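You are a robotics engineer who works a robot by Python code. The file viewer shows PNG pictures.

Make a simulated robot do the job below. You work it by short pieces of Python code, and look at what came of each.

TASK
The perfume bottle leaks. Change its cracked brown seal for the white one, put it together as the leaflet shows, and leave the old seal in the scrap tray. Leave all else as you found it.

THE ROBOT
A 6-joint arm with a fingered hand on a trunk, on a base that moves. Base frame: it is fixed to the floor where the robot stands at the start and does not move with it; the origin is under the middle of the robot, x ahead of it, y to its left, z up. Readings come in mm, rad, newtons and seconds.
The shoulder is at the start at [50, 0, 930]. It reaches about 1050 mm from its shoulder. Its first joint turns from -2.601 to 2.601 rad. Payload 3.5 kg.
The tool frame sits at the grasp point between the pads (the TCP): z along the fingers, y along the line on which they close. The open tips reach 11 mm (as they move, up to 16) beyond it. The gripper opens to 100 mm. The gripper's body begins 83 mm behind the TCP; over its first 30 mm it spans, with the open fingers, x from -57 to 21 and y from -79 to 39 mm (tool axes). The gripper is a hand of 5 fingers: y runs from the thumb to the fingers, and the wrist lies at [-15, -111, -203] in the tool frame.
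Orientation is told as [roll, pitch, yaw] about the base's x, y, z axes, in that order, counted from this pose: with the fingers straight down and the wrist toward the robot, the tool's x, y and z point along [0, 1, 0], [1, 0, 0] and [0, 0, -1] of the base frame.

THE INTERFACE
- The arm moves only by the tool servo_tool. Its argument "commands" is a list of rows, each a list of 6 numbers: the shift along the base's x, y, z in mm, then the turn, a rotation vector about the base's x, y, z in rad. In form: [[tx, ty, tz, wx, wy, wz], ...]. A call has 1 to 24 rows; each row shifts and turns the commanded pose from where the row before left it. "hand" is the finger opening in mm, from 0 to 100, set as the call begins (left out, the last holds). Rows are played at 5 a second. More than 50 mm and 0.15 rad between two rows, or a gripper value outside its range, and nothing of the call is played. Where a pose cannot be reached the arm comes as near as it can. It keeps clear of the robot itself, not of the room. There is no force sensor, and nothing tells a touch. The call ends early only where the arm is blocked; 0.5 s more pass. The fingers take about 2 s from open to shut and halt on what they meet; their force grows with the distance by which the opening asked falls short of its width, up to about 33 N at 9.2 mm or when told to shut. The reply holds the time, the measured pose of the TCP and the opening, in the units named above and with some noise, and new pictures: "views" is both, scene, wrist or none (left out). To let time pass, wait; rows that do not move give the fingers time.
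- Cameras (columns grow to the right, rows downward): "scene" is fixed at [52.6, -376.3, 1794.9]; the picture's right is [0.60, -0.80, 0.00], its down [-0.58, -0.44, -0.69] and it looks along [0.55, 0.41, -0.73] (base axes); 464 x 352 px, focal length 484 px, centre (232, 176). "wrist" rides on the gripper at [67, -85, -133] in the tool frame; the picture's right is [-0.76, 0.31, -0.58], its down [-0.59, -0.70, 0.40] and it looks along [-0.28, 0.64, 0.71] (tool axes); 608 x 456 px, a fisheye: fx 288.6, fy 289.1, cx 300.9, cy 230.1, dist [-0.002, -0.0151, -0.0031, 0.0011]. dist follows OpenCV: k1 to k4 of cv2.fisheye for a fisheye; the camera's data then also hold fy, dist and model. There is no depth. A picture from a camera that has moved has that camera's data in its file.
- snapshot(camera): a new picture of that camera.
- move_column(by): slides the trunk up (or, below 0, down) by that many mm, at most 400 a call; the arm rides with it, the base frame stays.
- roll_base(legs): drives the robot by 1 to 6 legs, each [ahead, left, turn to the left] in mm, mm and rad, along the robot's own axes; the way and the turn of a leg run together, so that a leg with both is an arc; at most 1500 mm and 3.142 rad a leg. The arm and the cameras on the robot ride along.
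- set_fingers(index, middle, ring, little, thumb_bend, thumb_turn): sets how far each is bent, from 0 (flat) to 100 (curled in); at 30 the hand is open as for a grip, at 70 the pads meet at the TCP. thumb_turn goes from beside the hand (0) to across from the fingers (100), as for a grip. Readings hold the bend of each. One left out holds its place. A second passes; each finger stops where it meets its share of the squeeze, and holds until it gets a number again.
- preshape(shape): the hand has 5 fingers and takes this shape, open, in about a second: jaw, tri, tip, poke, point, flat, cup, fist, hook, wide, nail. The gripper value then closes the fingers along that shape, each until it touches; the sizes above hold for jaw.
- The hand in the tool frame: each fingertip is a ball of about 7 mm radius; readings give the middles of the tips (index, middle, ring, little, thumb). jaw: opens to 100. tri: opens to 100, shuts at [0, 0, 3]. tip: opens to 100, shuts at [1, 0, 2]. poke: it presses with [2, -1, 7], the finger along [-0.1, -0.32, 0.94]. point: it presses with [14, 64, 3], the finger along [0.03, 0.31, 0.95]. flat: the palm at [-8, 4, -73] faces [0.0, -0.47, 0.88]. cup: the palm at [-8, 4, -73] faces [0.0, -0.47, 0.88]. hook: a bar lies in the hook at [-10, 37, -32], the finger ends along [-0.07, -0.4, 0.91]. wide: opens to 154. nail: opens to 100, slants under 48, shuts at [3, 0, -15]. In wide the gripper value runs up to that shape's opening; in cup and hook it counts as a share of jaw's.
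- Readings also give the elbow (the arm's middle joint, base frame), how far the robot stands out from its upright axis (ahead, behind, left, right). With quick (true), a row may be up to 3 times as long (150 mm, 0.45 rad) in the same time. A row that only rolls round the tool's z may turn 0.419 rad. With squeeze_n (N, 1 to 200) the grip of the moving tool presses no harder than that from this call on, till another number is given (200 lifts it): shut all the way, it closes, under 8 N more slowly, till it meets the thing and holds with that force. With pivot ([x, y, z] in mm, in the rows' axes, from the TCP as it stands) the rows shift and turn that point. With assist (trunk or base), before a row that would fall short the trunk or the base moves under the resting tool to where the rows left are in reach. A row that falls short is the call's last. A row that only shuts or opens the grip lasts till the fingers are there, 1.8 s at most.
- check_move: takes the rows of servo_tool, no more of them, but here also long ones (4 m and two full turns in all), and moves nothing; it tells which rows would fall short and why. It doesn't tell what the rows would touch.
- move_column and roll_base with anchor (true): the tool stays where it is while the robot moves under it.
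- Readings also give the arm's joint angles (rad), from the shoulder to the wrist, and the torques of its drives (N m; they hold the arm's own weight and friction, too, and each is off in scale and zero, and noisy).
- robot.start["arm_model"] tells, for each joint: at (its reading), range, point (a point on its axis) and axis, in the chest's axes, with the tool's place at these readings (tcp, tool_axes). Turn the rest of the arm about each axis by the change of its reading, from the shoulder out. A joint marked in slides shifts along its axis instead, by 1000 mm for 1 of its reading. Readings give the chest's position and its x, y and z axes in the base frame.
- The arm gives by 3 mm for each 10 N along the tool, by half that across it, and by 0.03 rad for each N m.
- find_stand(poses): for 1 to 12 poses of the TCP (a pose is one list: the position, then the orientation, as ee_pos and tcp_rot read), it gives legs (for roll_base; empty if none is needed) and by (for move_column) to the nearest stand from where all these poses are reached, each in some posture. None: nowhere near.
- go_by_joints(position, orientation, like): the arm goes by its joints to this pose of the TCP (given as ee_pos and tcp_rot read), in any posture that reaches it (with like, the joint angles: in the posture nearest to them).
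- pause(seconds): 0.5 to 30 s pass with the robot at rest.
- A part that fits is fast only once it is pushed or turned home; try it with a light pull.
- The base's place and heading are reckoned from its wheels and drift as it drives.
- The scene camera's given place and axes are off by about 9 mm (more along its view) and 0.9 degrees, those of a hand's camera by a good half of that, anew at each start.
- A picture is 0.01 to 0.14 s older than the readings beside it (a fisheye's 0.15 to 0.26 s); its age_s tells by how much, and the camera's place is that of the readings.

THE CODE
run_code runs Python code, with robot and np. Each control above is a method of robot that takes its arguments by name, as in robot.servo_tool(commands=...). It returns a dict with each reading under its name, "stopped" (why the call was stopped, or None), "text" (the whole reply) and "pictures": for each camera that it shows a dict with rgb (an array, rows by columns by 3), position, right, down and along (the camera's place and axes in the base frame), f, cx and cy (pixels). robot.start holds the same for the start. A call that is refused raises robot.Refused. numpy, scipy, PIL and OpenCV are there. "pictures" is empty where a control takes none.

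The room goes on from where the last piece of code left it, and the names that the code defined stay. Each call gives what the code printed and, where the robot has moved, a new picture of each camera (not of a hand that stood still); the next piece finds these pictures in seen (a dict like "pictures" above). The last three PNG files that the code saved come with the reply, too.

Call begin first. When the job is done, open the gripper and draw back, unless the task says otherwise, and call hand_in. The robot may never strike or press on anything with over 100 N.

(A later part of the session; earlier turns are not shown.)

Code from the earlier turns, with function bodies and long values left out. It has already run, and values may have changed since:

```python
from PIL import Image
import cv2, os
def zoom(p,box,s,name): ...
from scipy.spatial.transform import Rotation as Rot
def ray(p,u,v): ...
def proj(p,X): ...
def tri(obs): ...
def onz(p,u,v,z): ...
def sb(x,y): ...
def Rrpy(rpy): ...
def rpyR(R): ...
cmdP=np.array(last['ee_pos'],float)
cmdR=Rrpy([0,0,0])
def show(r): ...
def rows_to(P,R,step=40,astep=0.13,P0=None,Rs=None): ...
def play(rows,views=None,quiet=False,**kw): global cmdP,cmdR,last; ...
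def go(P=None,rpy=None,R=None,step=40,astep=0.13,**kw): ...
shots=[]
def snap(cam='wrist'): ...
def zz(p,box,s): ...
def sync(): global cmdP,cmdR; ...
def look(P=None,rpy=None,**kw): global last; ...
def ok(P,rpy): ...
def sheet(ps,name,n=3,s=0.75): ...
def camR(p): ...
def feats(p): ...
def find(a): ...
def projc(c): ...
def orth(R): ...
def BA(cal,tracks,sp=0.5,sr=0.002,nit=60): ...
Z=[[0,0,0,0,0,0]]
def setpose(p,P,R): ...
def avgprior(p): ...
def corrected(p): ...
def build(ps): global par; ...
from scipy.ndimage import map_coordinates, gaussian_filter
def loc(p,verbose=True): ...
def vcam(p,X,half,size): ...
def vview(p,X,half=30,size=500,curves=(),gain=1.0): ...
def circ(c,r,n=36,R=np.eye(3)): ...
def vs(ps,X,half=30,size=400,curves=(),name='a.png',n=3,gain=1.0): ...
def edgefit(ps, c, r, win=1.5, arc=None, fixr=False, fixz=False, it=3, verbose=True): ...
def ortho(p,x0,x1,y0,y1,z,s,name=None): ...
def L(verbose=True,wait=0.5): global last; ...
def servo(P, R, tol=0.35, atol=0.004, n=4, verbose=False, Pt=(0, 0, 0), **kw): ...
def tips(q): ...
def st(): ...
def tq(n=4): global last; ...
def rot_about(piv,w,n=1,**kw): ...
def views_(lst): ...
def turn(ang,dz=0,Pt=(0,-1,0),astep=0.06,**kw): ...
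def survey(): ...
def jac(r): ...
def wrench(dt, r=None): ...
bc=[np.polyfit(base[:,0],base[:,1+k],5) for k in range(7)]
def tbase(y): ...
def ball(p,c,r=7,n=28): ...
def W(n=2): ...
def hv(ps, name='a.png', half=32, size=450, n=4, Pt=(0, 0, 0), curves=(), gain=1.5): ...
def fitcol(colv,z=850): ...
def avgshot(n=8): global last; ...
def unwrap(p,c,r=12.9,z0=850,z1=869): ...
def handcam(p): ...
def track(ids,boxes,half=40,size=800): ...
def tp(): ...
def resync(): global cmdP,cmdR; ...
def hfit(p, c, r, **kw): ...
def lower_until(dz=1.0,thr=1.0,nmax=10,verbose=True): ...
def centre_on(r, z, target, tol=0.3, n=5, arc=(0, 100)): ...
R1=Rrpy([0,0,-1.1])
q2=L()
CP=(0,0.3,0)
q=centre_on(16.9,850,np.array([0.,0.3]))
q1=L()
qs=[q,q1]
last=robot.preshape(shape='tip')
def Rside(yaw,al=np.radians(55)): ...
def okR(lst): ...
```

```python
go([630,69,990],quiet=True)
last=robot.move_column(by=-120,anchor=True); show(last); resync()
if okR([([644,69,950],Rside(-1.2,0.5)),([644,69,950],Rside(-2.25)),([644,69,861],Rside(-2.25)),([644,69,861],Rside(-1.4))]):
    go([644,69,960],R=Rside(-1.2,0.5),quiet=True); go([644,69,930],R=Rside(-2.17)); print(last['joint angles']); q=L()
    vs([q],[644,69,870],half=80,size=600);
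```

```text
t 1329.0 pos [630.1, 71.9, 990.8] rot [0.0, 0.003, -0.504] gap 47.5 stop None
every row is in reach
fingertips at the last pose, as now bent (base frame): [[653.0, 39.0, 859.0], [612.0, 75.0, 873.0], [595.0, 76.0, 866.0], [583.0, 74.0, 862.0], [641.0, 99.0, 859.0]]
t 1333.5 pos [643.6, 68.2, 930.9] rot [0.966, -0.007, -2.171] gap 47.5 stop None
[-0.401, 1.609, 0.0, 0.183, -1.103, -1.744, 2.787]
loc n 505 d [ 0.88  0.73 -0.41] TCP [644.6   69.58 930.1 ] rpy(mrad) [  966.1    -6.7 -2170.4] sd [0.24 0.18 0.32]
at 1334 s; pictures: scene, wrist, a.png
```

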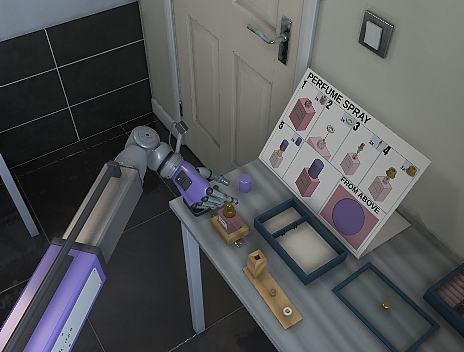

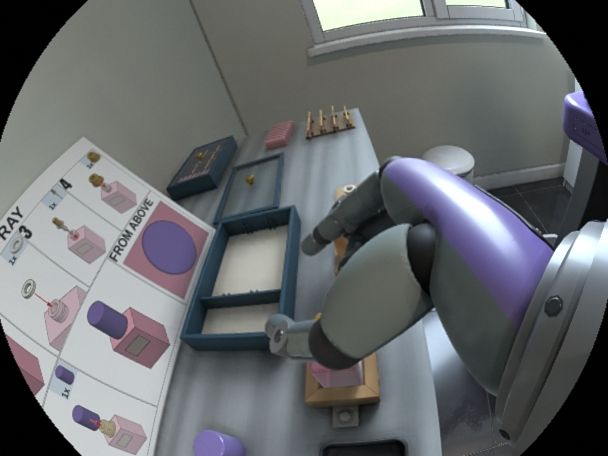

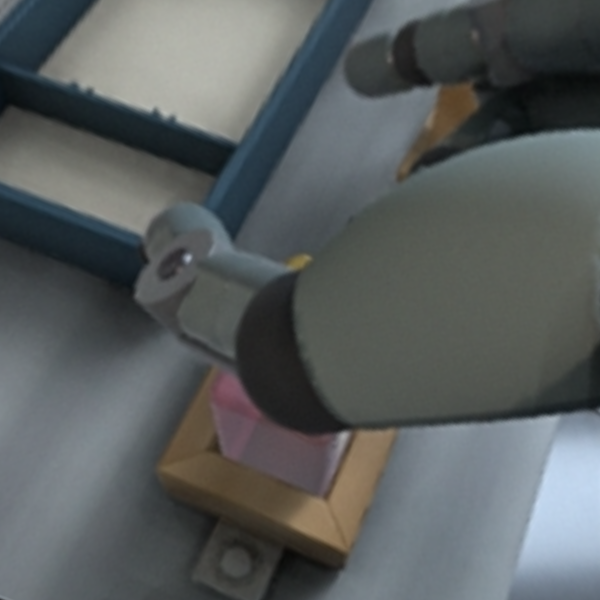

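```python
TP=np.array([0.3,-0.5,3.2]); B=np.array([643.7,69.5]); Rs_=Rside(-2.17)
q=servo([*B,900],Rs_,tol=0.8,atol=0.01,n=2,Pt=TP); t0=tq(4); qs=[q]
for dz in (10,8,6,5,4,3):
    go(cmdP+[0,0,-dz],step=3,quiet=True); w=wrench(tq(3)-t0); qq=L(wait=0,verbose=False); qs.append(qq); print(qq['P']+qq['R']@TP,w[:3])
    if w[2]<-2: break
fl=edgefit([qq],[*B,850],16.9,arc=(0,100),win=2.5,fixr=True,fixz=True)
vs([qs[1],qs[3],qq],[*B,860],half=50,size=550,curves=[circ(fl[:3],fl[3])]);
s=snap('scene'); zoom(s,(170,160,280,260),7,'b.png')
```

```text
servo it 1 err [-0.13 -0.05 -0.03] ang mrad [-2.04  0.93  0.31] TCP [641.24  70.71 901.62]
[643.97  69.1  890.18] [-0.31  0.07 -0.06]
[644.03  69.2  882.09] [-0.95 -0.15  0.16]
[644.58  69.22 875.19] [-1.2   0.13  0.53]
[644.    69.57 870.65] [-1.09 -0.18  0.16]
[644.04  69.11 866.28] [-1.28 -0.27  0.25]
[644.44  69.19 863.85] [-1.58 -0.27  0.48]
circle [642.86  70.13 850.    16.9 ] n 29 mad 0.158
at 1352 s; pictures: scene, wrist, a.png, b.png
```

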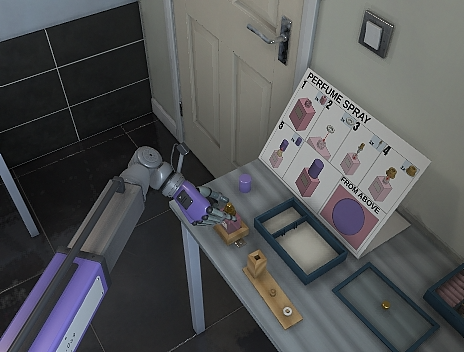

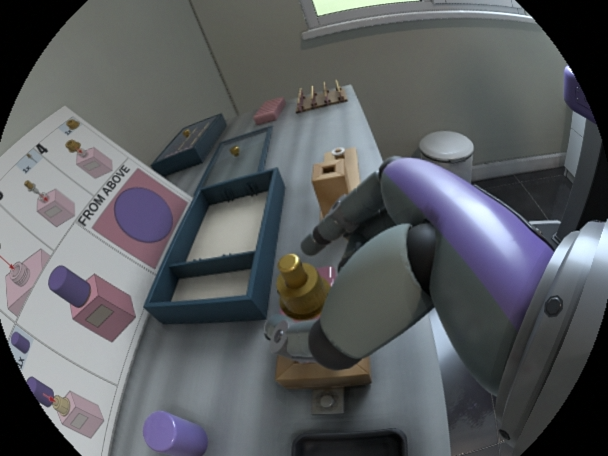

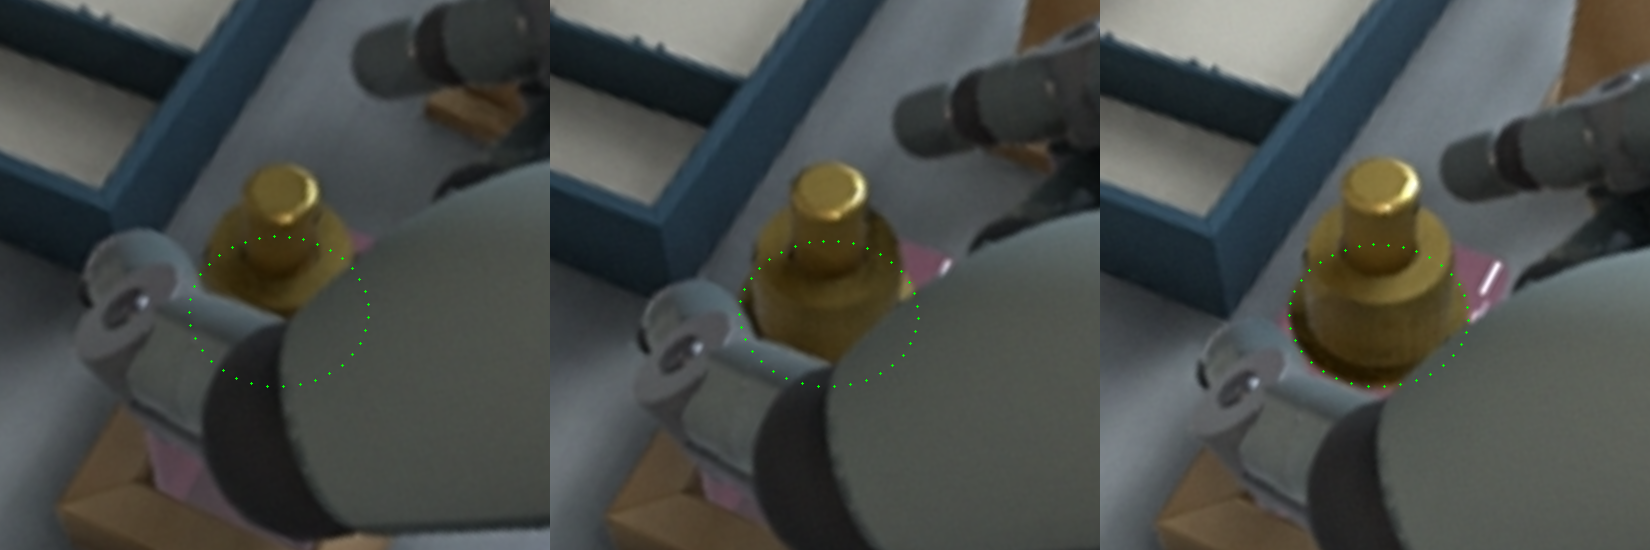

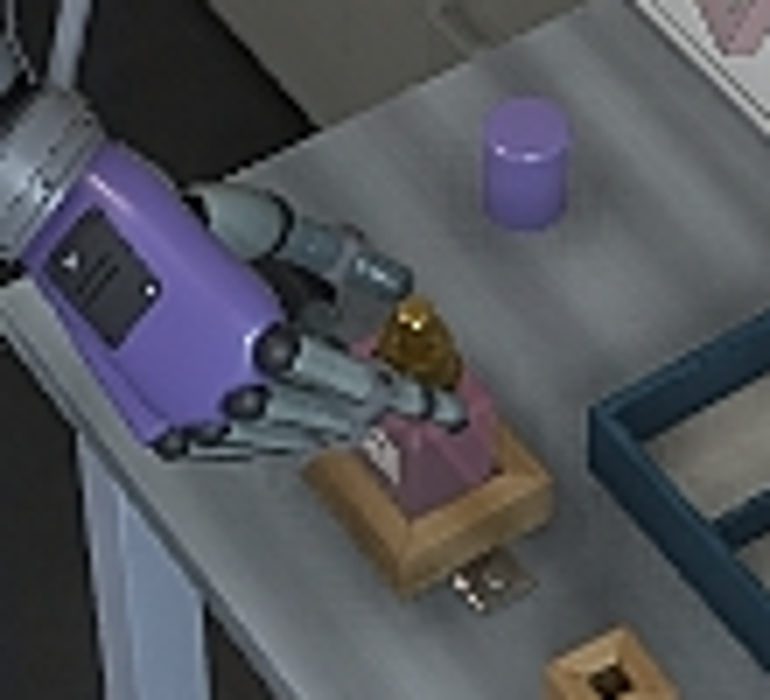

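```python
B=fl[:2].copy(); TP=np.array([0.3,-0.5,-1.0])
q=servo([*B,864.5],Rs_,tol=0.5,atol=0.01,n=2,Pt=TP)
turn(-0.06,Pt=TP,quiet=True)
base2=[]; qs=[]
for i in range(13):
    turn(0.05,astep=0.05,Pt=TP,quiet=True); base2.append(np.r_[rpyR(cmdR)[2],tq(4)])
    if i%4==0: qs.append(L(wait=0,verbose=False)); f=edgefit([qs[-1]],[*B,850],16.9,arc=(0,100),win=2.5,fixr=True,fixz=True)
base2=np.array(base2); bc0=bc; bc2=[np.polyfit(base2[:,0],base2[:,1+k],2) for k in range(7)]; bc=bc2
print(base2[::3]); print(np.std([b[1:]-tbase(b[0]) for b in base2],0)); print(jac(last))
vs(qs,[*B,860],half=50,size=450,n=4,curves=[circ([*B,850],16.9)]);
```

```text
servo it 1 err [-0.44 -0.19  0.86] ang mrad [-1.72  1.37 -0.36] TCP [643.56  69.54 862.82]
circle [642.95  70.13 850.    16.9 ] n 27 mad 0.193
circle [643.28  70.05 850.    16.9 ] n 33 mad 0.198
circle [642.99  70.04 850.    16.9 ] n 29 mad 0.168
circle [643.03  69.62 850.    16.9 ] n 33 mad 0.201
[[-2.18  0.57 17.31 -0.06 -2.16 -1.1  -0.23 -0.05]
 [-2.03  0.38 16.69 -0.38 -1.87 -1.1  -0.15 -0.05]
 [-1.88  0.34 16.07 -0.47 -2.1  -1.09 -0.06 -0.04]
 [-1.73  0.17 15.59 -0.48 -2.29 -1.05  0.01 -0.05]
 [-1.58  0.04 14.92 -0.22 -2.46 -0.96  0.12 -0.08]]
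[0.13 0.08 0.11 0.15 0.02 0.01 0.01]
[[ 0.07 -0.69 -0.    0.    0.   -1.  ]
 [ 0.14  0.05  0.67  0.33 -0.94 -0.  ]
 [ 0.94  0.33 -0.07  0.    0.    0.  ]
 [-0.04  0.09 -0.16  0.94  0.33 -0.07]
 [ 0.14  0.17  0.05  0.22 -0.43  0.88]
 [ 0.01 -0.01  0.03  0.64 -0.61 -0.46]]
at 1389 s; pictures: scene, wrist, a.png
```

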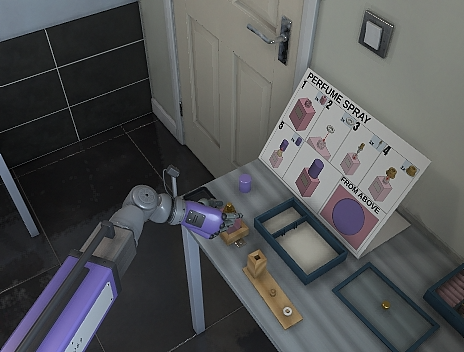

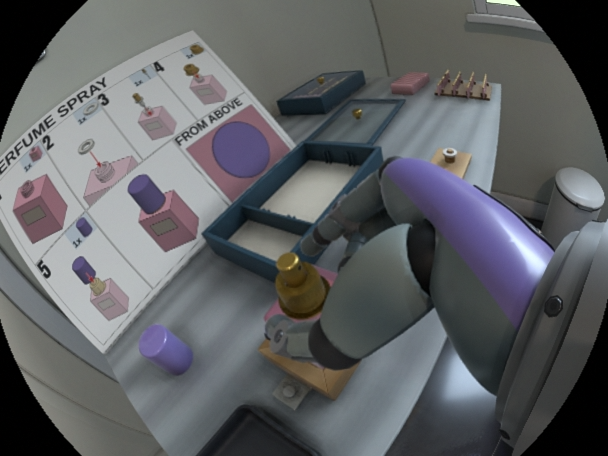

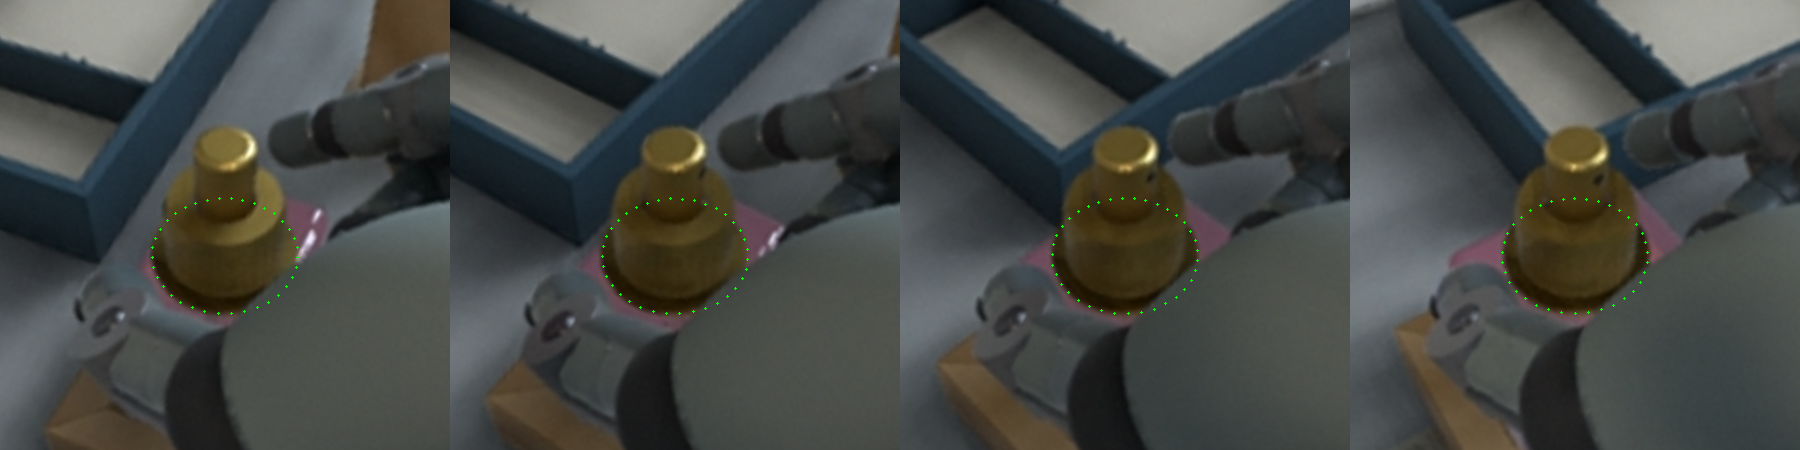

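```python
turn(-0.62,Pt=TP,quiet=True)
q=servo([*B,864],Rs_,tol=0.5,atol=0.01,n=2,Pt=TP); print(W(4))
play(Z,hand=32,quiet=True,squeeze_n=10); play(Z*3,hand=0,squeeze_n=10,quiet=True); q1=L(verbose=False); st(); print(W(4))
f=edgefit([q1],[*B,850],16.9,arc=(0,100),win=2.5,fixr=True,fixz=True)
play(Z*3,hand=0,squeeze_n=20,quiet=True); print(W(6)); q2=L(verbose=False); st()
f=edgefit([q2],[*B,850],16.9,arc=(0,100),win=2.5,fixr=True,fixz=True)
vs([q,q1,q2],[*B,860],half=40,size=500,n=4,curves=[circ([*B,850],16.9)]);
```

```text
servo it 2 err [-1.11  0.31  0.41] ang mrad [-1.26  2.62  2.54] TCP [644.22  69.05 862.77]
[ 0.16  0.28  0.12  0.01  0.02 -0.05]
  gap 23.4 tips [[0.2, 16.3, 2.8], [-7.6, -16.4, -45.4], [0.0, -18.6, 3.6]] tq [-0.27, 17.01, -0.14, -2.66, -0.96, -0.26, -0.05]
[-0.67  0.16 -0.42  0.    0.   -0.02]
circle [642.35  70.71 850.    16.9 ] n 30 mad 0.419
[-1.3   0.7  -1.07  0.    0.01 -0.01]
  gap 18.0 tips [[0.7, 14.6, 3.9], [-8.1, -14.9, -49.6], [0.2, -18.3, 3.2]] tq [-0.19, 16.41, -0.5, -3.02, -0.72, -0.5, -0.09]
circle [645.45  67.25 850.    16.9 ] n 29 mad 0.652
at 1406 s; pictures: scene, wrist, a.png
```

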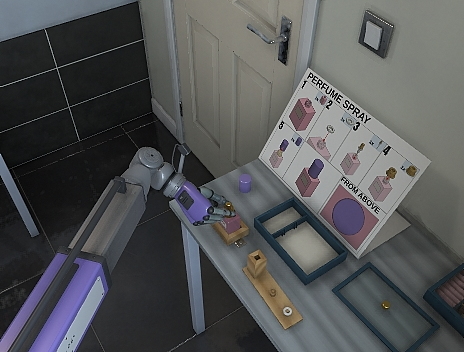

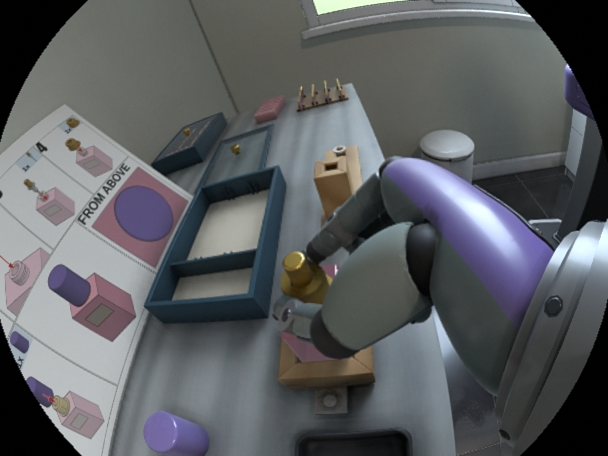

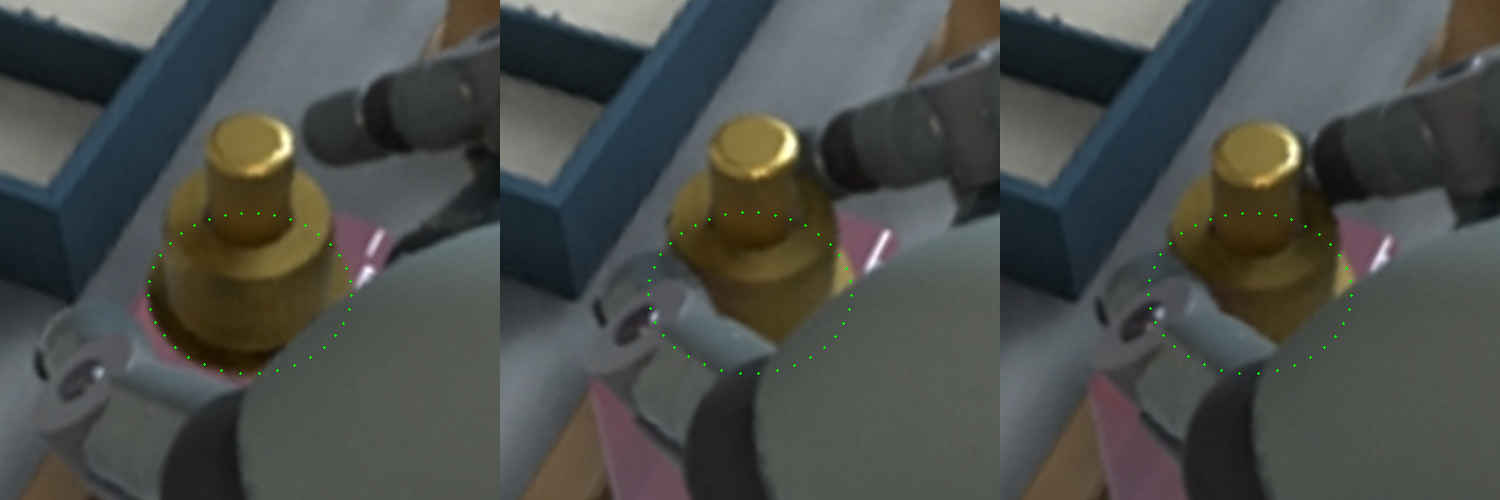

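```python
play(Z*3,hand=0,squeeze_n=200,quiet=True); w=W(8); print('full',w,last['finger_gap'],tp()); qs=[snap()]; hist=[]
for i in range(16):
    if np.hypot(*w[:2])>4.5 or abs(last['fingertips'][4][0])>4.5 or abs(last['fingertips'][0][0])>4.5: break
    turn(0.025,0,Pt=TP,astep=0.025,quiet=True); w=W(4); qs.append(snap()); hist.append(w[5]); print(i,w,last['finger_gap'],last['fingertips'][0],last['fingertips'][4])
    if len(hist)>3 and hist[-1]<max(hist)-0.15: break
vs([corrected(p) for p in qs[::3]+[qs[-1]]],[*B,860],half=40,size=400,n=4,curves=[circ([*B,850],16.9)]);
```

```text
full [-2.36 -0.03 -1.72 -0.03  0.03  0.06] 18.0 [[0.7, 14.6, 3.9], [-8.1, -14.9, -49.6], [0.5, -17.3, 2.0]]
0 [-1.8   0.54 -1.62 -0.04  0.02  0.04] 18.5 [0.7, 14.6, 3.9] [0.5, -17.3, 2.0]
1 [-1.53  0.89 -1.54 -0.02  0.02  0.1 ] 18.5 [0.7, 14.6, 3.9] [2.1, -17.4, 1.9]
2 [-1.48  0.89 -1.31 -0.04  0.03  0.13] 18.5 [0.7, 14.6, 3.9] [2.1, -17.4, 1.9]
3 [-1.4   0.18 -0.5   0.    0.02  0.15] 18.5 [0.7, 14.6, 3.9] [0.1, -17.2, 2.2]
4 [-2.24  0.15 -0.95 -0.04  0.05  0.14] 18.5 [0.7, 14.6, 3.9] [0.1, -17.2, 2.2]
5 [-17.57   5.34 -10.89  -0.08  -0.07   0.23] 0.0 [3.9, -2.2, -1.1] [7.5, -5.5, 3.1]
at 1426 s; pictures: scene, wrist, a.png
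```

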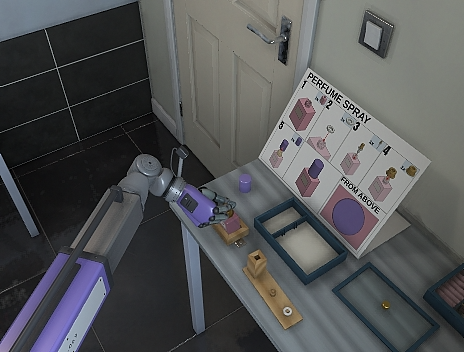

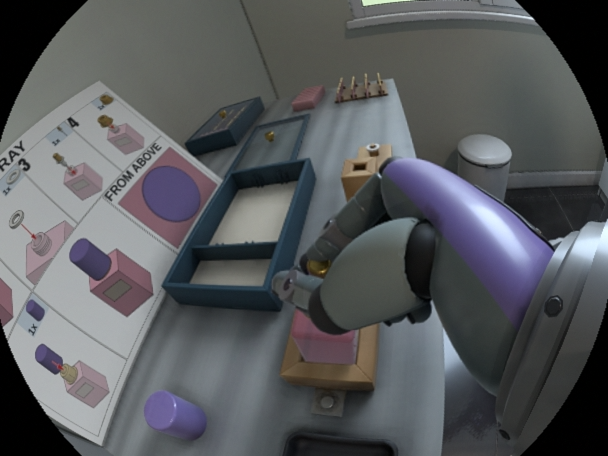

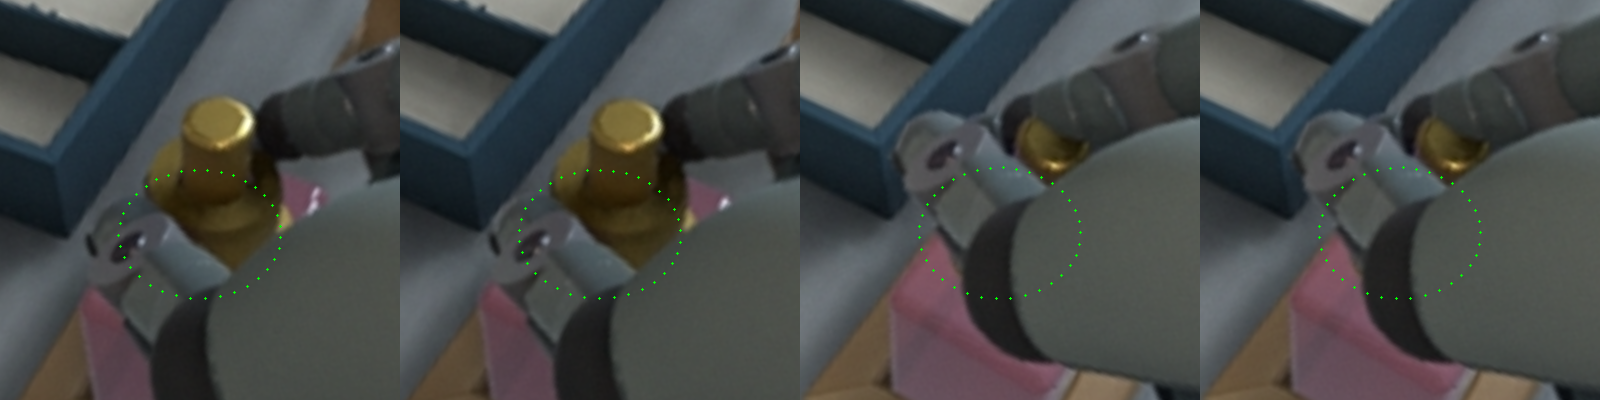

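```python
for i in range(10):
    w=W(1); print(i,w[:3],tp())
    if np.linalg.norm(w[:3])<4: break
    go(cmdP-w[:3]/np.linalg.norm(w[:3])*2.5,step=1,quiet=True)
play(Z,hand=20,quiet=True,squeeze_n=8); play(Z,hand=35,quiet=True); play(Z,hand=50,quiet=True); print(W(2)); qa=L(); st()
vs([qa],[*B,860],half=50,size=500,curves=[circ([*B,850],16.9)]);
```

```text
0 [-21.54   6.39 -13.61] [[3.8, -2.6, -0.7], [-8.1, -14.9, -49.6], [7.5, -5.5, 3.1]]
1 [-13.14   4.29  -8.58] [[3.7, -1.5, -0.9], [-8.1, -14.9, -49.6], [9.7, -2.9, 1.4]]
2 [-9.43  3.66 -4.96] [[3.6, -3.1, -2.4], [-8.1, -14.9, -49.6], [12.0, 1.3, 0.7]]
3 [-4.75  2.3  -1.47] [[3.1, -3.9, -1.6], [-8.1, -14.9, -49.6], [10.7, 0.5, 0.8]]
4 [-0.59  1.58 -0.66] [[3.9, -1.6, -1.5], [-8.1, -14.9, -49.6], [10.7, 0.5, 0.8]]
[-0.13  0.32  0.27  0.    0.02  0.02]
loc n 457 d [0.79 0.41 0.2 ] TCP [652.17  66.65 866.69] rpy(mrad) [  957.5    -1.  -2023.5] sd [0.23 0.16 0.27]
  gap 47.9 tips [[0.0, 30.6, 4.1], [-8.6, -12.2, -32.6], [-0.1, -33.5, 2.7]] tq [0.25, 16.95, -0.48, -2.3, -1.18, -0.14, -0.07]
at 1437 s; pictures: scene, wrist, a.png
```

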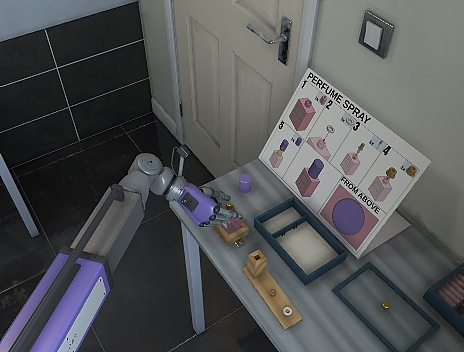

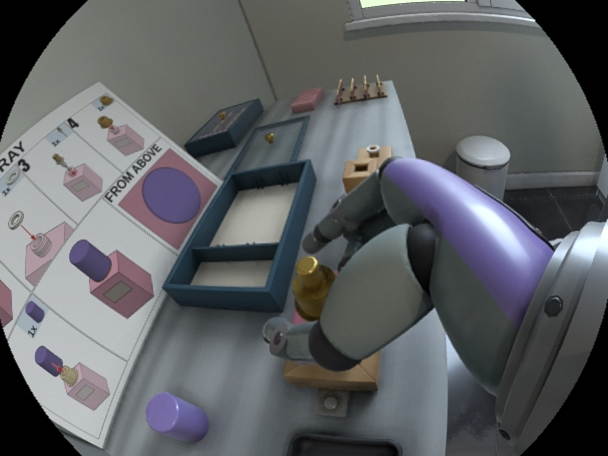

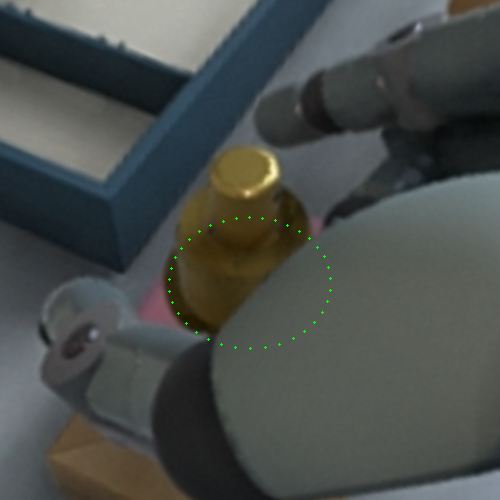

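```python
go(cmdP+[0,0,90],step=10,quiet=True); go([635,69,980],R=Rside(-1.2,0.5),quiet=True); go([630,69,990],R=Rrpy([0,0,-0.5]),quiet=True)
last=robot.move_column(by=120,anchor=True); last=robot.preshape(shape='tri'); play(Z,hand=80,quiet=True); resync(); bc=bc0
colv=survey(); fl,pt=fitcol(colv); print('pump top - flange',pt[2]-fl[2])
assert np.hypot(*(fl[:2]-pt[:2]))<1 and np.hypot(*(fl[:2]-[643.6,69]))<2
B=fl[:2].copy(); R1=Rrpy([0,0,-1.0]); CP=(0,0.3,0)
go([*B,912],R=R1,quiet=True,hand=44); go([*B,865],step=8,quiet=True)
q=servo([*B,863.5],R1,tol=0.5,atol=0.008,n=2,Pt=CP); q=centre_on(16.9,850,np.array([0.,0.3]))
play(Z,hand=28,quiet=True,squeeze_n=13); play(Z*3,hand=0,squeeze_n=13,quiet=True); q1=L(); st(); print(W(6))
qs=[q,q1]
for i in range(14):
    turn(0.04,0.01,Pt=CP,astep=0.02,quiet=True); w=W(5); qs.append(snap()); print(i,w,last['fingertips'][4])
    if np.hypot(*w[:2])>3 or abs(last['fingertips'][4][0])>4: break
hv(qs[1::3]+[qs[-1]],n=6,size=300,half=40);
```

```text
loc n 514 d [-0.86 -0.4   0.76] TCP [598.91  40.5  911.57] rpy(mrad) [  -0.3   -0.6 -502.7] sd [0.13 0.15 0.26]
loc n 529 d [-0.61  0.08  0.09] TCP [629.34   9.24 908.56] rpy(mrad) [-3.9 -0.2 -1. ] sd [0.09 0.12 0.18]
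loc n 482 d [-0.25 -0.81 -0.27] TCP [659.79  50.41 914.59] rpy(mrad) [-4.1 -0.2 -1.6] sd [0.1  0.12 0.17]
loc n 304 d [ 0.23 -0.5   0.05] TCP [681.97  19.   910.78] rpy(mrad) [  2.7  -4.1 599.4] sd [0.1  0.14 0.21]
circle [643.76  69.55 849.83  16.9 ] n 132 mad 0.16
circle [643.03  69.98 883.79   6.3 ] n 132 mad 0.182
pump top - flange 33.95201757480595
servo it 2 err [0.06 0.13 0.19] ang mrad [-2.97 -4.57 -1.29] TCP [643.54  69.67 863.32]
centred 0 [ 0.14 -0.3  13.37 16.9 ] [643.83  69.66 863.37]
loc n 234 d [ 0.2   0.68 -0.47] TCP [642.74  69.9  863.18] rpy(mrad) [  -2.5    5.3 -999. ] sd [0.28 0.16 0.31]
  gap 19.6 tips [[8.6, 16.7, 3.9], [-8.9, 16.6, 2.9], [0.2, -17.9, 3.4]] tq [0.15, 17.82, -0.65, -2.2, -0.86, 0.19, 0.0]
[ 0.4  -0.2   0.86  0.01  0.04 -0.03]
0 [-0.12  0.78  0.35 -0.01  0.03  0.  ] [1.1, -18.5, 3.1]
1 [-0.28  0.83 -0.57 -0.01 -0.    0.06] [0.4, -18.8, 3.3]
2 [-0.14  0.47  0.47  0.01 -0.02  0.03] [0.1, -17.3, 3.9]
3 [ 0.35 -0.4  -0.03 -0.04 -0.    0.08] [0.0, -17.4, 3.3]
4 [-0.45  0.08 -0.07 -0.02 -0.01  0.14] [0.5, -16.9, 2.7]
5 [-0.16  0.75  0.25 -0.02  0.    0.16] [0.8, -17.5, 2.5]
6 [-0.22  0.99 -0.43 -0.02 -0.01  0.19] [0.8, -17.5, 2.5]
7 [-0.12  1.08  0.69 -0.01  0.    0.21] [0.8, -17.5, 2.5]
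8 [-0.16  1.53  0.16 -0.03  0.01  0.21] [0.6, -18.6, 2.6]
9 [ 0.61  1.72 -1.09  0.01  0.02  0.09] [-1.1, -18.6, 3.0]
10 [ 2.2   1.66 -2.88 -0.02  0.02 -0.01] [0.1, -18.0, 3.4]
11 [ 1.73  1.71 -2.86 -0.03  0.   -0.04] [-0.2, -18.6, 2.6]
12 [-0.25  2.16 -2.54 -0.04  0.01  0.02] [0.5, -18.0, 2.9]
13 [ 0.89  3.04 -2.41 -0.04  0.03  0.11] [0.5, -18.0, 2.9]
at 1514 s; pictures: scene, wrist, a.png
```

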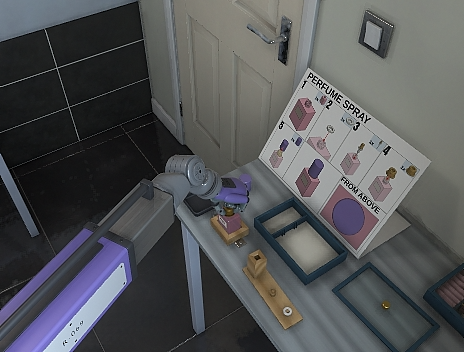

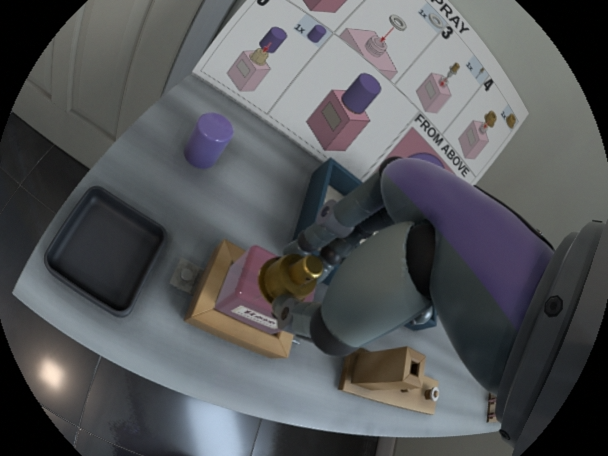

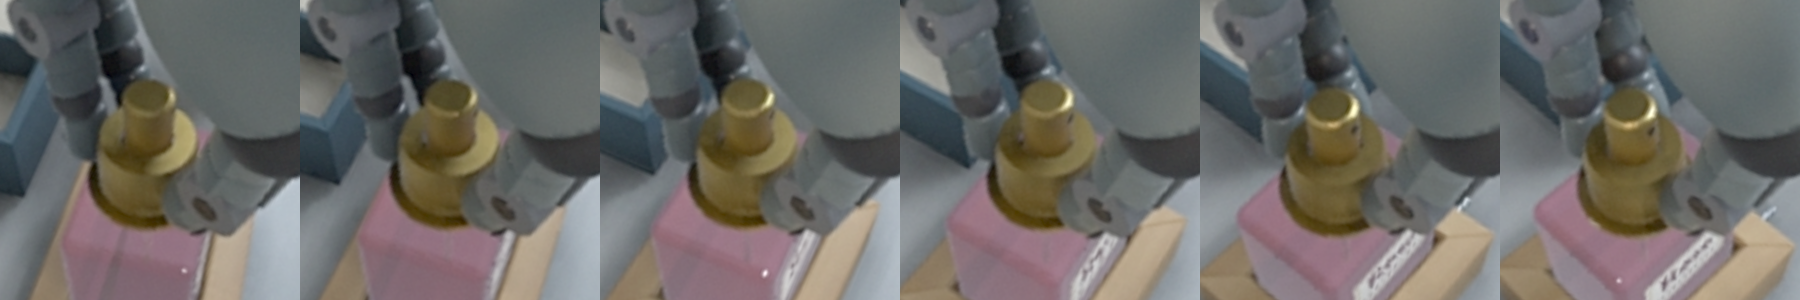

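```python
play(Z,hand=26,quiet=True); play(Z,hand=46,quiet=True); go(cmdP+[0,0,70],step=10,quiet=True); play(Z,hand=100,quiet=True); resync()
go([620,150,1100],[0,0,0.1],quiet=True); go([450,480,1150],[0,0,0.8],quiet=True)
P_,r_=[250,720,1130],[0,-0.35,1.45]
if ok(P_,r_): go(P_,r_); last=robot.pause(seconds=0.6); pF=snap()
```

```text
t 1527.5 pos [250.9, 718.4, 1130.1] rot [-0.001, -0.353, 1.448] gap 98.7 stop None
at 1528 s; pictures: scene, wrist
```

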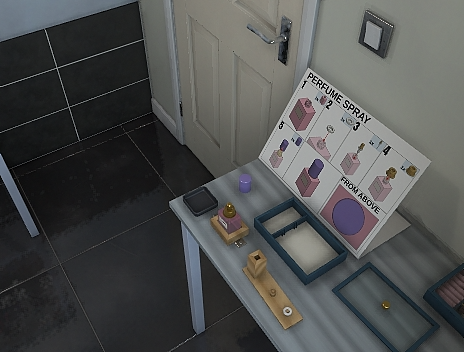

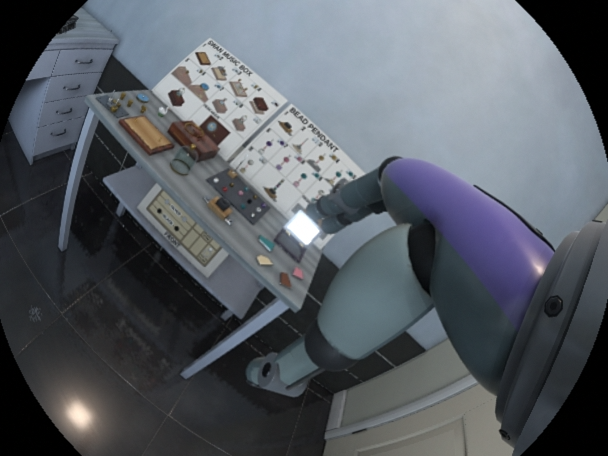

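```python
c=corrected(pF); print(onz(c,85,97,780),onz(c,298,308,780),onz(c,155,88,780),onz(c,228,160,780))
ps=[]
for P_ in ([40,900,1080],[30,915,1082],[20,925,1079],[10,920,1084],[0,930,1080],[15,935,1077]):
    if ok(P_,[0,-0.5,1.5]): go(P_,[0,-0.5,1.5],quiet=True); last=robot.pause(seconds=0.6); ps.append(corrected(snap()))
X=onz(c,215,95,900); print(X)
V=[vview(p,X,300,1200)['rgb'].astype(np.float32) for p in ps]
g0=V[-1].mean(2); acc=[V[-1]]
for v in V[:-1]:
    Hm=np.eye(3,dtype=np.float32); m=np.zeros((1200,1200),np.uint8); m[300:850,200:1000]=255
    try:
        _,Hm=cv2.findTransformECC(g0,v.mean(2),Hm,cv2.MOTION_HOMOGRAPHY,(3,100,1e-6),m,9)
        acc.append(cv2.warpPerspective(v,Hm,(1200,1200),flags=cv2.INTER_CUBIC+cv2.WARP_INVERSE_MAP))
    except Exception as e: print('fail')
a=np.mean(acc,0); a=a+1.5*(a-cv2.GaussianBlur(a,(0,0),6))
Image.fromarray(np.clip(a,0,255).astype(np.uint8)[200:950]).save('a.png')
```

```text
[-281.01 1315.33  780.  ] [ 539.23 1053.64  780.  ] [-189.91 1659.08  780.  ] [ 220.16 1503.59  780.  ]
[  39.38 1634.71  900.  ]
at 1538 s; pictures: scene, wrist, a.png
```

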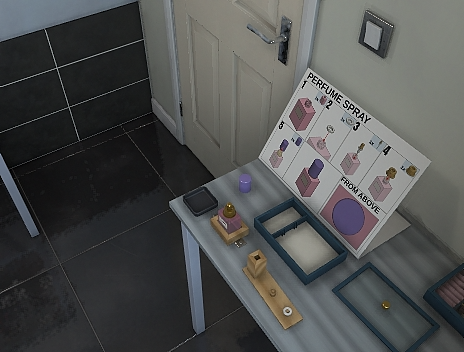

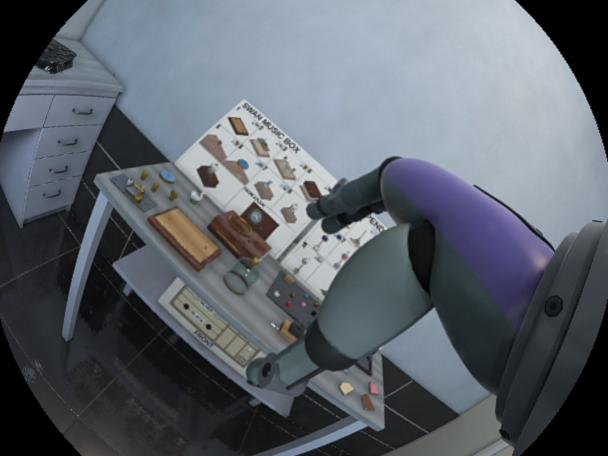

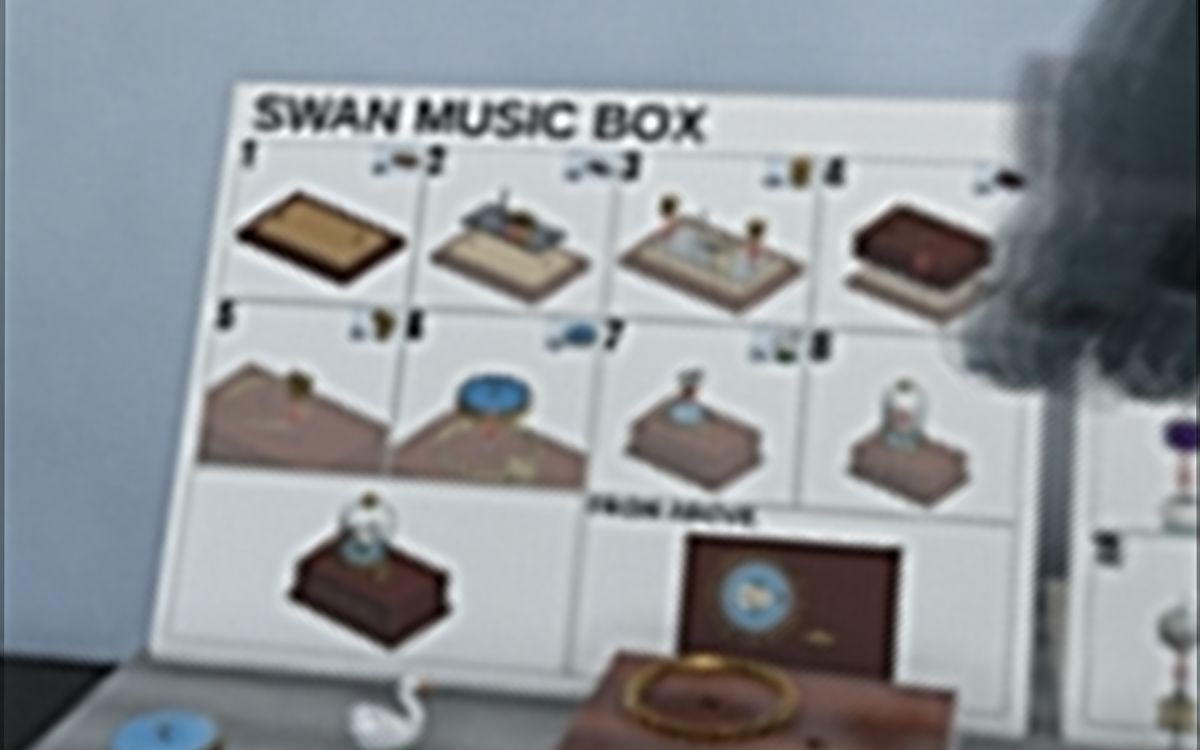

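```python
go([250,720,1150],[0,-0.2,1.3],quiet=True); go([450,480,1150],[0,0,0.8],quiet=True); go([620,150,1080],[0,0,0.1],quiet=True); go([644,69,950],[0,0,-0.546],quiet=True,hand=44); resync()
old=dict(shots[144]); old['flt']=np.mean([x['rgb'].astype(np.float32) for x in shots[137:145]],0); old['rgb']=np.clip(old['flt']+0.5,0,255).astype(np.uint8); old.pop('F',None); old=loc(old)
go([644.9,69.2,868],R=old['R'],step=10,quiet=True); q=servo(old['P'],old['R'],tol=0.4,n=3)
new=avgshot(10)
rows=[]
for p in (old,new):
    f=edgefit([p],[643.6,69.6,850],16.9,arc=(0,100),win=2.5,fixr=True,fixz=True)
    u,A=unwrap(p,f); g=u.mean(2); g=g-gaussian_filter(g,(0,25)); g=gaussian_filter(g,(25,0)); print(np.degrees(A[[0,450,-1]]))
    rows.append(np.clip(128+g[60:340]*40,0,255))
Image.fromarray(np.vstack(rows).astype(np.uint8)).save('a.png')
vs([old,new],[640,69,850],half=40,size=700,gain=1.3,name='b.png');
```

```text
loc n 413 d [0.38 0.43 0.23] TCP [644.91  69.2  864.23] rpy(mrad) [  -2.    -2.9 -547.2] sd [0.17 0.15 0.22]
servo it 3 err [-0.49  0.28  0.22] ang mrad [0.97 2.29 0.67] TCP [645.4   68.92 864.01]
noise 1.3361709672540556
loc n 424 d [ 1.29  0.05 -0.53] TCP [645.39  68.89 864.  ] rpy(mrad) [  -1.7   -5.6 -547.8] sd [0.17 0.14 0.22]
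circle [643.53  69.8  850.    16.9 ] n 33 mad 0.193
[ 24.94 110.98 196.82]
circle [643.41  69.61 850.    16.9 ] n 33 mad 0.129
[ 24.75 110.79 196.64]
at 1558 s; pictures: scene, wrist, a.png, b.png
```

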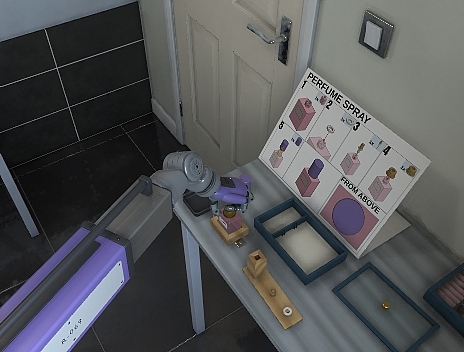

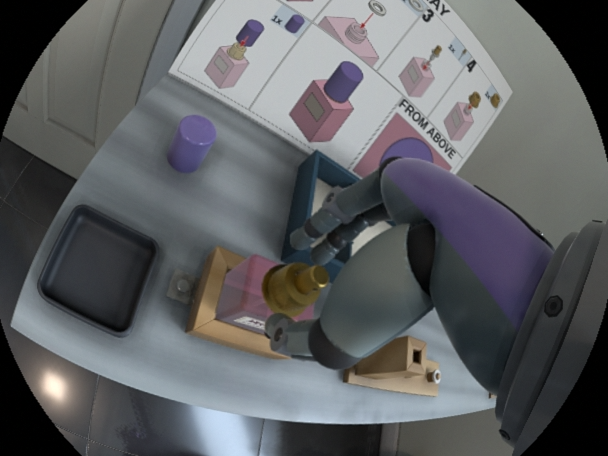

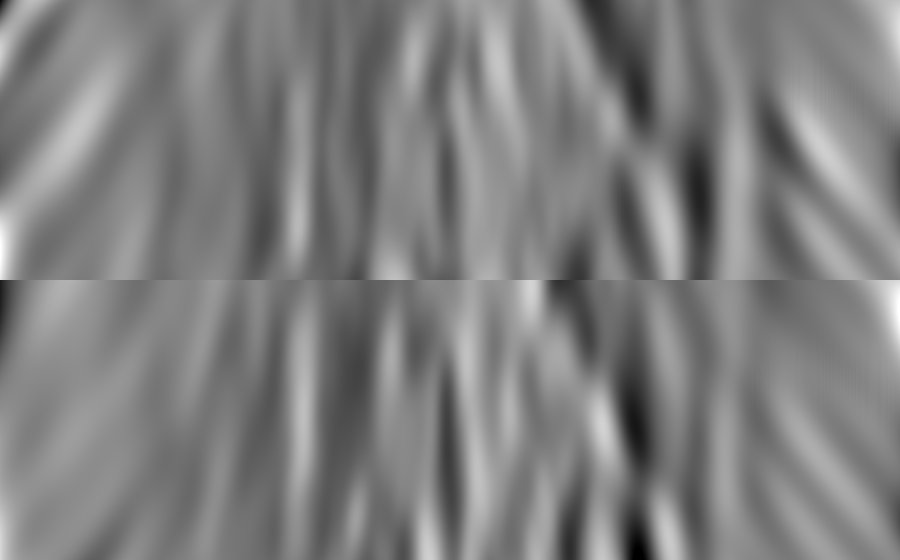

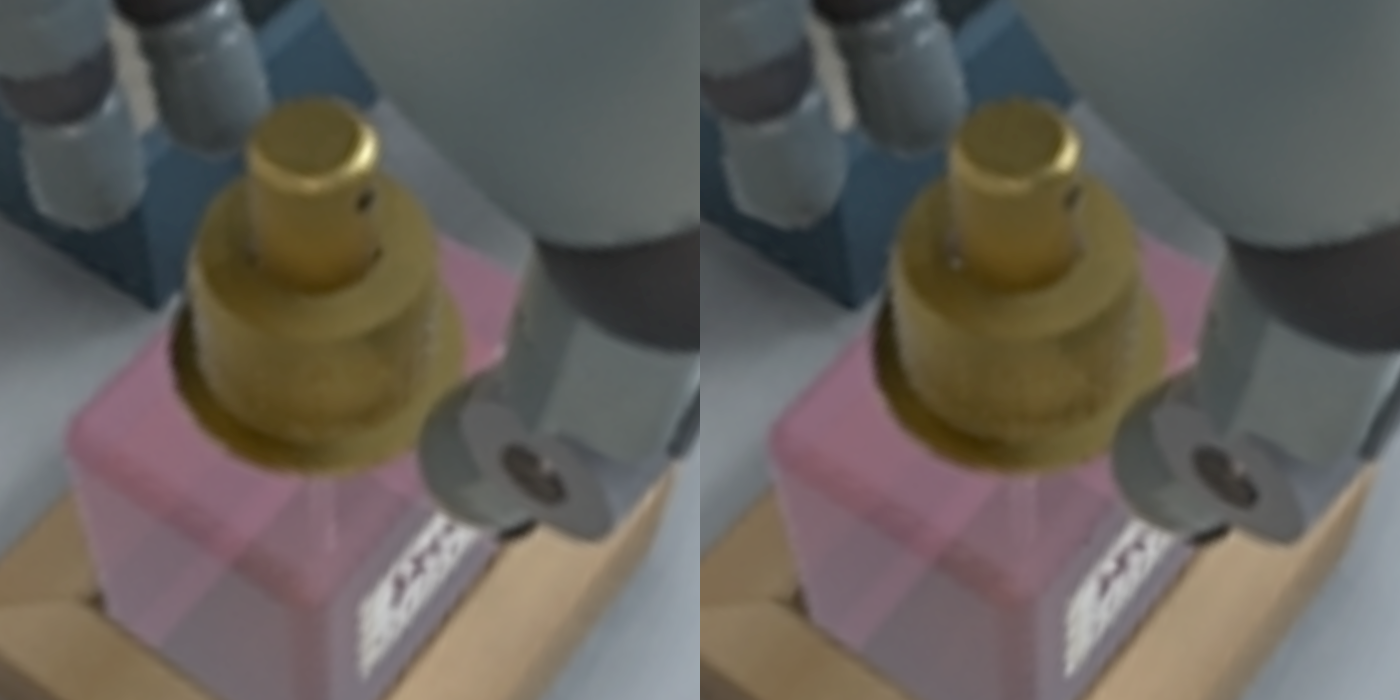

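```python
import inspect
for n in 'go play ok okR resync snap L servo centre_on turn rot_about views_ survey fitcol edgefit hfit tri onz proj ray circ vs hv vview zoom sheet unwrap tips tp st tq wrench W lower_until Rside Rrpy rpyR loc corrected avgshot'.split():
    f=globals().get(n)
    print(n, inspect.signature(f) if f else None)
print(cmdP, rpyR(cmdR))
print(last['text'][:1500])
print(robot.start['arm_model'])
```

```text
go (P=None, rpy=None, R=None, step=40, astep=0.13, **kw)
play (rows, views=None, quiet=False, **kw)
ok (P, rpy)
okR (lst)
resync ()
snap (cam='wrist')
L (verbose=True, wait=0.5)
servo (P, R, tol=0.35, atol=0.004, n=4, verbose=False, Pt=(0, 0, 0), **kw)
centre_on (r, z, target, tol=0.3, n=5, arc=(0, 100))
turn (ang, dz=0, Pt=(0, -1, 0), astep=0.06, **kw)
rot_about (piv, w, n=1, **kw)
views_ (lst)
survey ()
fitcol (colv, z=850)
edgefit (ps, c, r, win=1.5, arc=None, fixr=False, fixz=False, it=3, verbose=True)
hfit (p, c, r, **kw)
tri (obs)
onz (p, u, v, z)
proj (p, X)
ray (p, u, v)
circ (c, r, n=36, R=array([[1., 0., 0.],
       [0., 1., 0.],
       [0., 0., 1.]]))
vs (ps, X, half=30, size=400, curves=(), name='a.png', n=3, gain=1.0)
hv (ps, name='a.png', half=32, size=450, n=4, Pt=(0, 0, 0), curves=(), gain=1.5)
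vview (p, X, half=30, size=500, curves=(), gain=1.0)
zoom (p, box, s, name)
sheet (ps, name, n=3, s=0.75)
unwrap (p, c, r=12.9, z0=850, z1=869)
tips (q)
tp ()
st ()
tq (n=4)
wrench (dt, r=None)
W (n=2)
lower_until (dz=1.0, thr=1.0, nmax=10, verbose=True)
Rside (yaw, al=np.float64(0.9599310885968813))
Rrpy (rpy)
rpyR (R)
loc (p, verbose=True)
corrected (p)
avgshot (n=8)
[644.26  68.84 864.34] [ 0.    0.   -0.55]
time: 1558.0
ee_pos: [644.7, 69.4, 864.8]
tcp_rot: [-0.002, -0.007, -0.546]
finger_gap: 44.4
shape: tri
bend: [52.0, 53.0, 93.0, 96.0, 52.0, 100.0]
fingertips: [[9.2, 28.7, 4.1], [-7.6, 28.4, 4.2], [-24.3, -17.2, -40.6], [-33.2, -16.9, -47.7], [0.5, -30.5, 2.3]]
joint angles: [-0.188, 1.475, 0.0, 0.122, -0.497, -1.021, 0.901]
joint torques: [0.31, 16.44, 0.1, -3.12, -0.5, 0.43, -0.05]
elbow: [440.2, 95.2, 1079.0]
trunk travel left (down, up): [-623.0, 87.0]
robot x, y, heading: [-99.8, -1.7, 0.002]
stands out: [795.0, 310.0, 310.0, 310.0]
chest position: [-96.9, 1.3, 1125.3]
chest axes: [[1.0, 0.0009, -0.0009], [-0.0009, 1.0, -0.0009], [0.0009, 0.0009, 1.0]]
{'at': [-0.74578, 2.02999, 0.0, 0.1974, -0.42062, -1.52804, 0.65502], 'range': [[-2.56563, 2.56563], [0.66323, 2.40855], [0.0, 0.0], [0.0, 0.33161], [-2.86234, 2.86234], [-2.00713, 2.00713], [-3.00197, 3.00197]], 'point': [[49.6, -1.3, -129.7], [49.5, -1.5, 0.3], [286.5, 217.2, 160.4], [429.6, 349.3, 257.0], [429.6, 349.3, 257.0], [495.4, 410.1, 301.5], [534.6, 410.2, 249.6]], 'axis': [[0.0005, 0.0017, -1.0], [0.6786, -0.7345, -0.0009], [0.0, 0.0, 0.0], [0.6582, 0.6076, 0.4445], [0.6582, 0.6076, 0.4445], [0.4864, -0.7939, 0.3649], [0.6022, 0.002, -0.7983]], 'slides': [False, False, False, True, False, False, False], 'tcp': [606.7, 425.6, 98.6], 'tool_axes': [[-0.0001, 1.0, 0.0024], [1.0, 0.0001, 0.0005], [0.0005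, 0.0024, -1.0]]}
at 1558 s; pictures: none, as the robot has not moved
```

```python
go(cmdP+np.array([0,0,130.]),R=cmdR,quiet=True,hand=60)
r=robot.preshape(shape='jaw'); 
print(r['fingertips'], r['bend'])
fp={}
for b in [30,50,60,70,80,90,100]:
    r=robot.set_fingers(index=b,middle=30,ring=30,little=30,thumb_bend=20,thumb_turn=100)
    r=robot.pause(seconds=0.7)
    fp[b]=snap()
    print(b,r['fingertips'],r['bend'])
sheet([fp[b] for b in [30,60,70,80,90,100]],'a.png',n=3,s=0.9)
```

```text
[[5.1, 55.5, 0.4], [-10.6, 56.8, 4.1], [-28.0, 49.1, 2.4], [-43.2, 45.7, -16.4], [0.9, -56.7, 3.1]] [30.0, 30.0, 36.0, 41.0, 30.0, 98.0]
30 [[5.1, 55.5, 0.4], [-10.6, 56.8, 4.1], [-27.8, 58.1, -0.1], [-42.2, 53.7, -21.0], [0.7, -61.2, 1.7]] [30.0, 30.0, 30.0, 30.0, 22.0, 97.0]
50 [[7.2, 40.9, 3.6], [-10.6, 56.8, 4.1], [-27.8, 58.1, -0.1], [-42.2, 53.7, -21.0], [0.7, -61.2, 1.7]] [43.0, 30.0, 30.0, 30.0, 22.0, 97.0]
60 [[5.3, 24.6, 5.3], [-10.6, 56.8, 4.1], [-27.8, 58.1, -0.1], [-42.2, 53.7, -21.0], [0.7, -61.2, 1.7]] [54.0, 30.0, 30.0, 30.0, 21.0, 97.0]
70 [[6.1, 6.9, 1.7], [-10.6, 56.8, 4.1], [-27.8, 58.1, -0.1], [-42.2, 53.7, -21.0], [0.7, -61.2, 1.7]] [70.0, 30.0, 30.0, 30.0, 21.0, 97.0]
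80 [[6.1, 6.9, 1.7], [-10.6, 56.8, 4.1], [-27.8, 58.1, -0.1], [-42.2, 53.7, -21.0], [0.7, -61.2, 1.7]] [70.0, 30.0, 30.0, 30.0, 21.0, 97.0]
90 [[7.5, 8.9, 2.3], [-10.6, 56.8, 4.1], [-27.8, 58.1, -0.1], [-42.2, 53.7, -21.0], [0.7, -61.2, 1.7]] [69.0, 30.0, 30.0, 30.0, 21.0, 97.0]
100 [[8.3, 10.4, 3.0], [-10.6, 56.8, 4.1], [-27.8, 58.1, -0.1], [-42.2, 53.7, -21.0], [0.7, -61.2, 1.7]] [66.0, 30.0, 30.0, 30.0, 21.0, 97.0]
at 1572 s; pictures: scene, wrist, a.png
```

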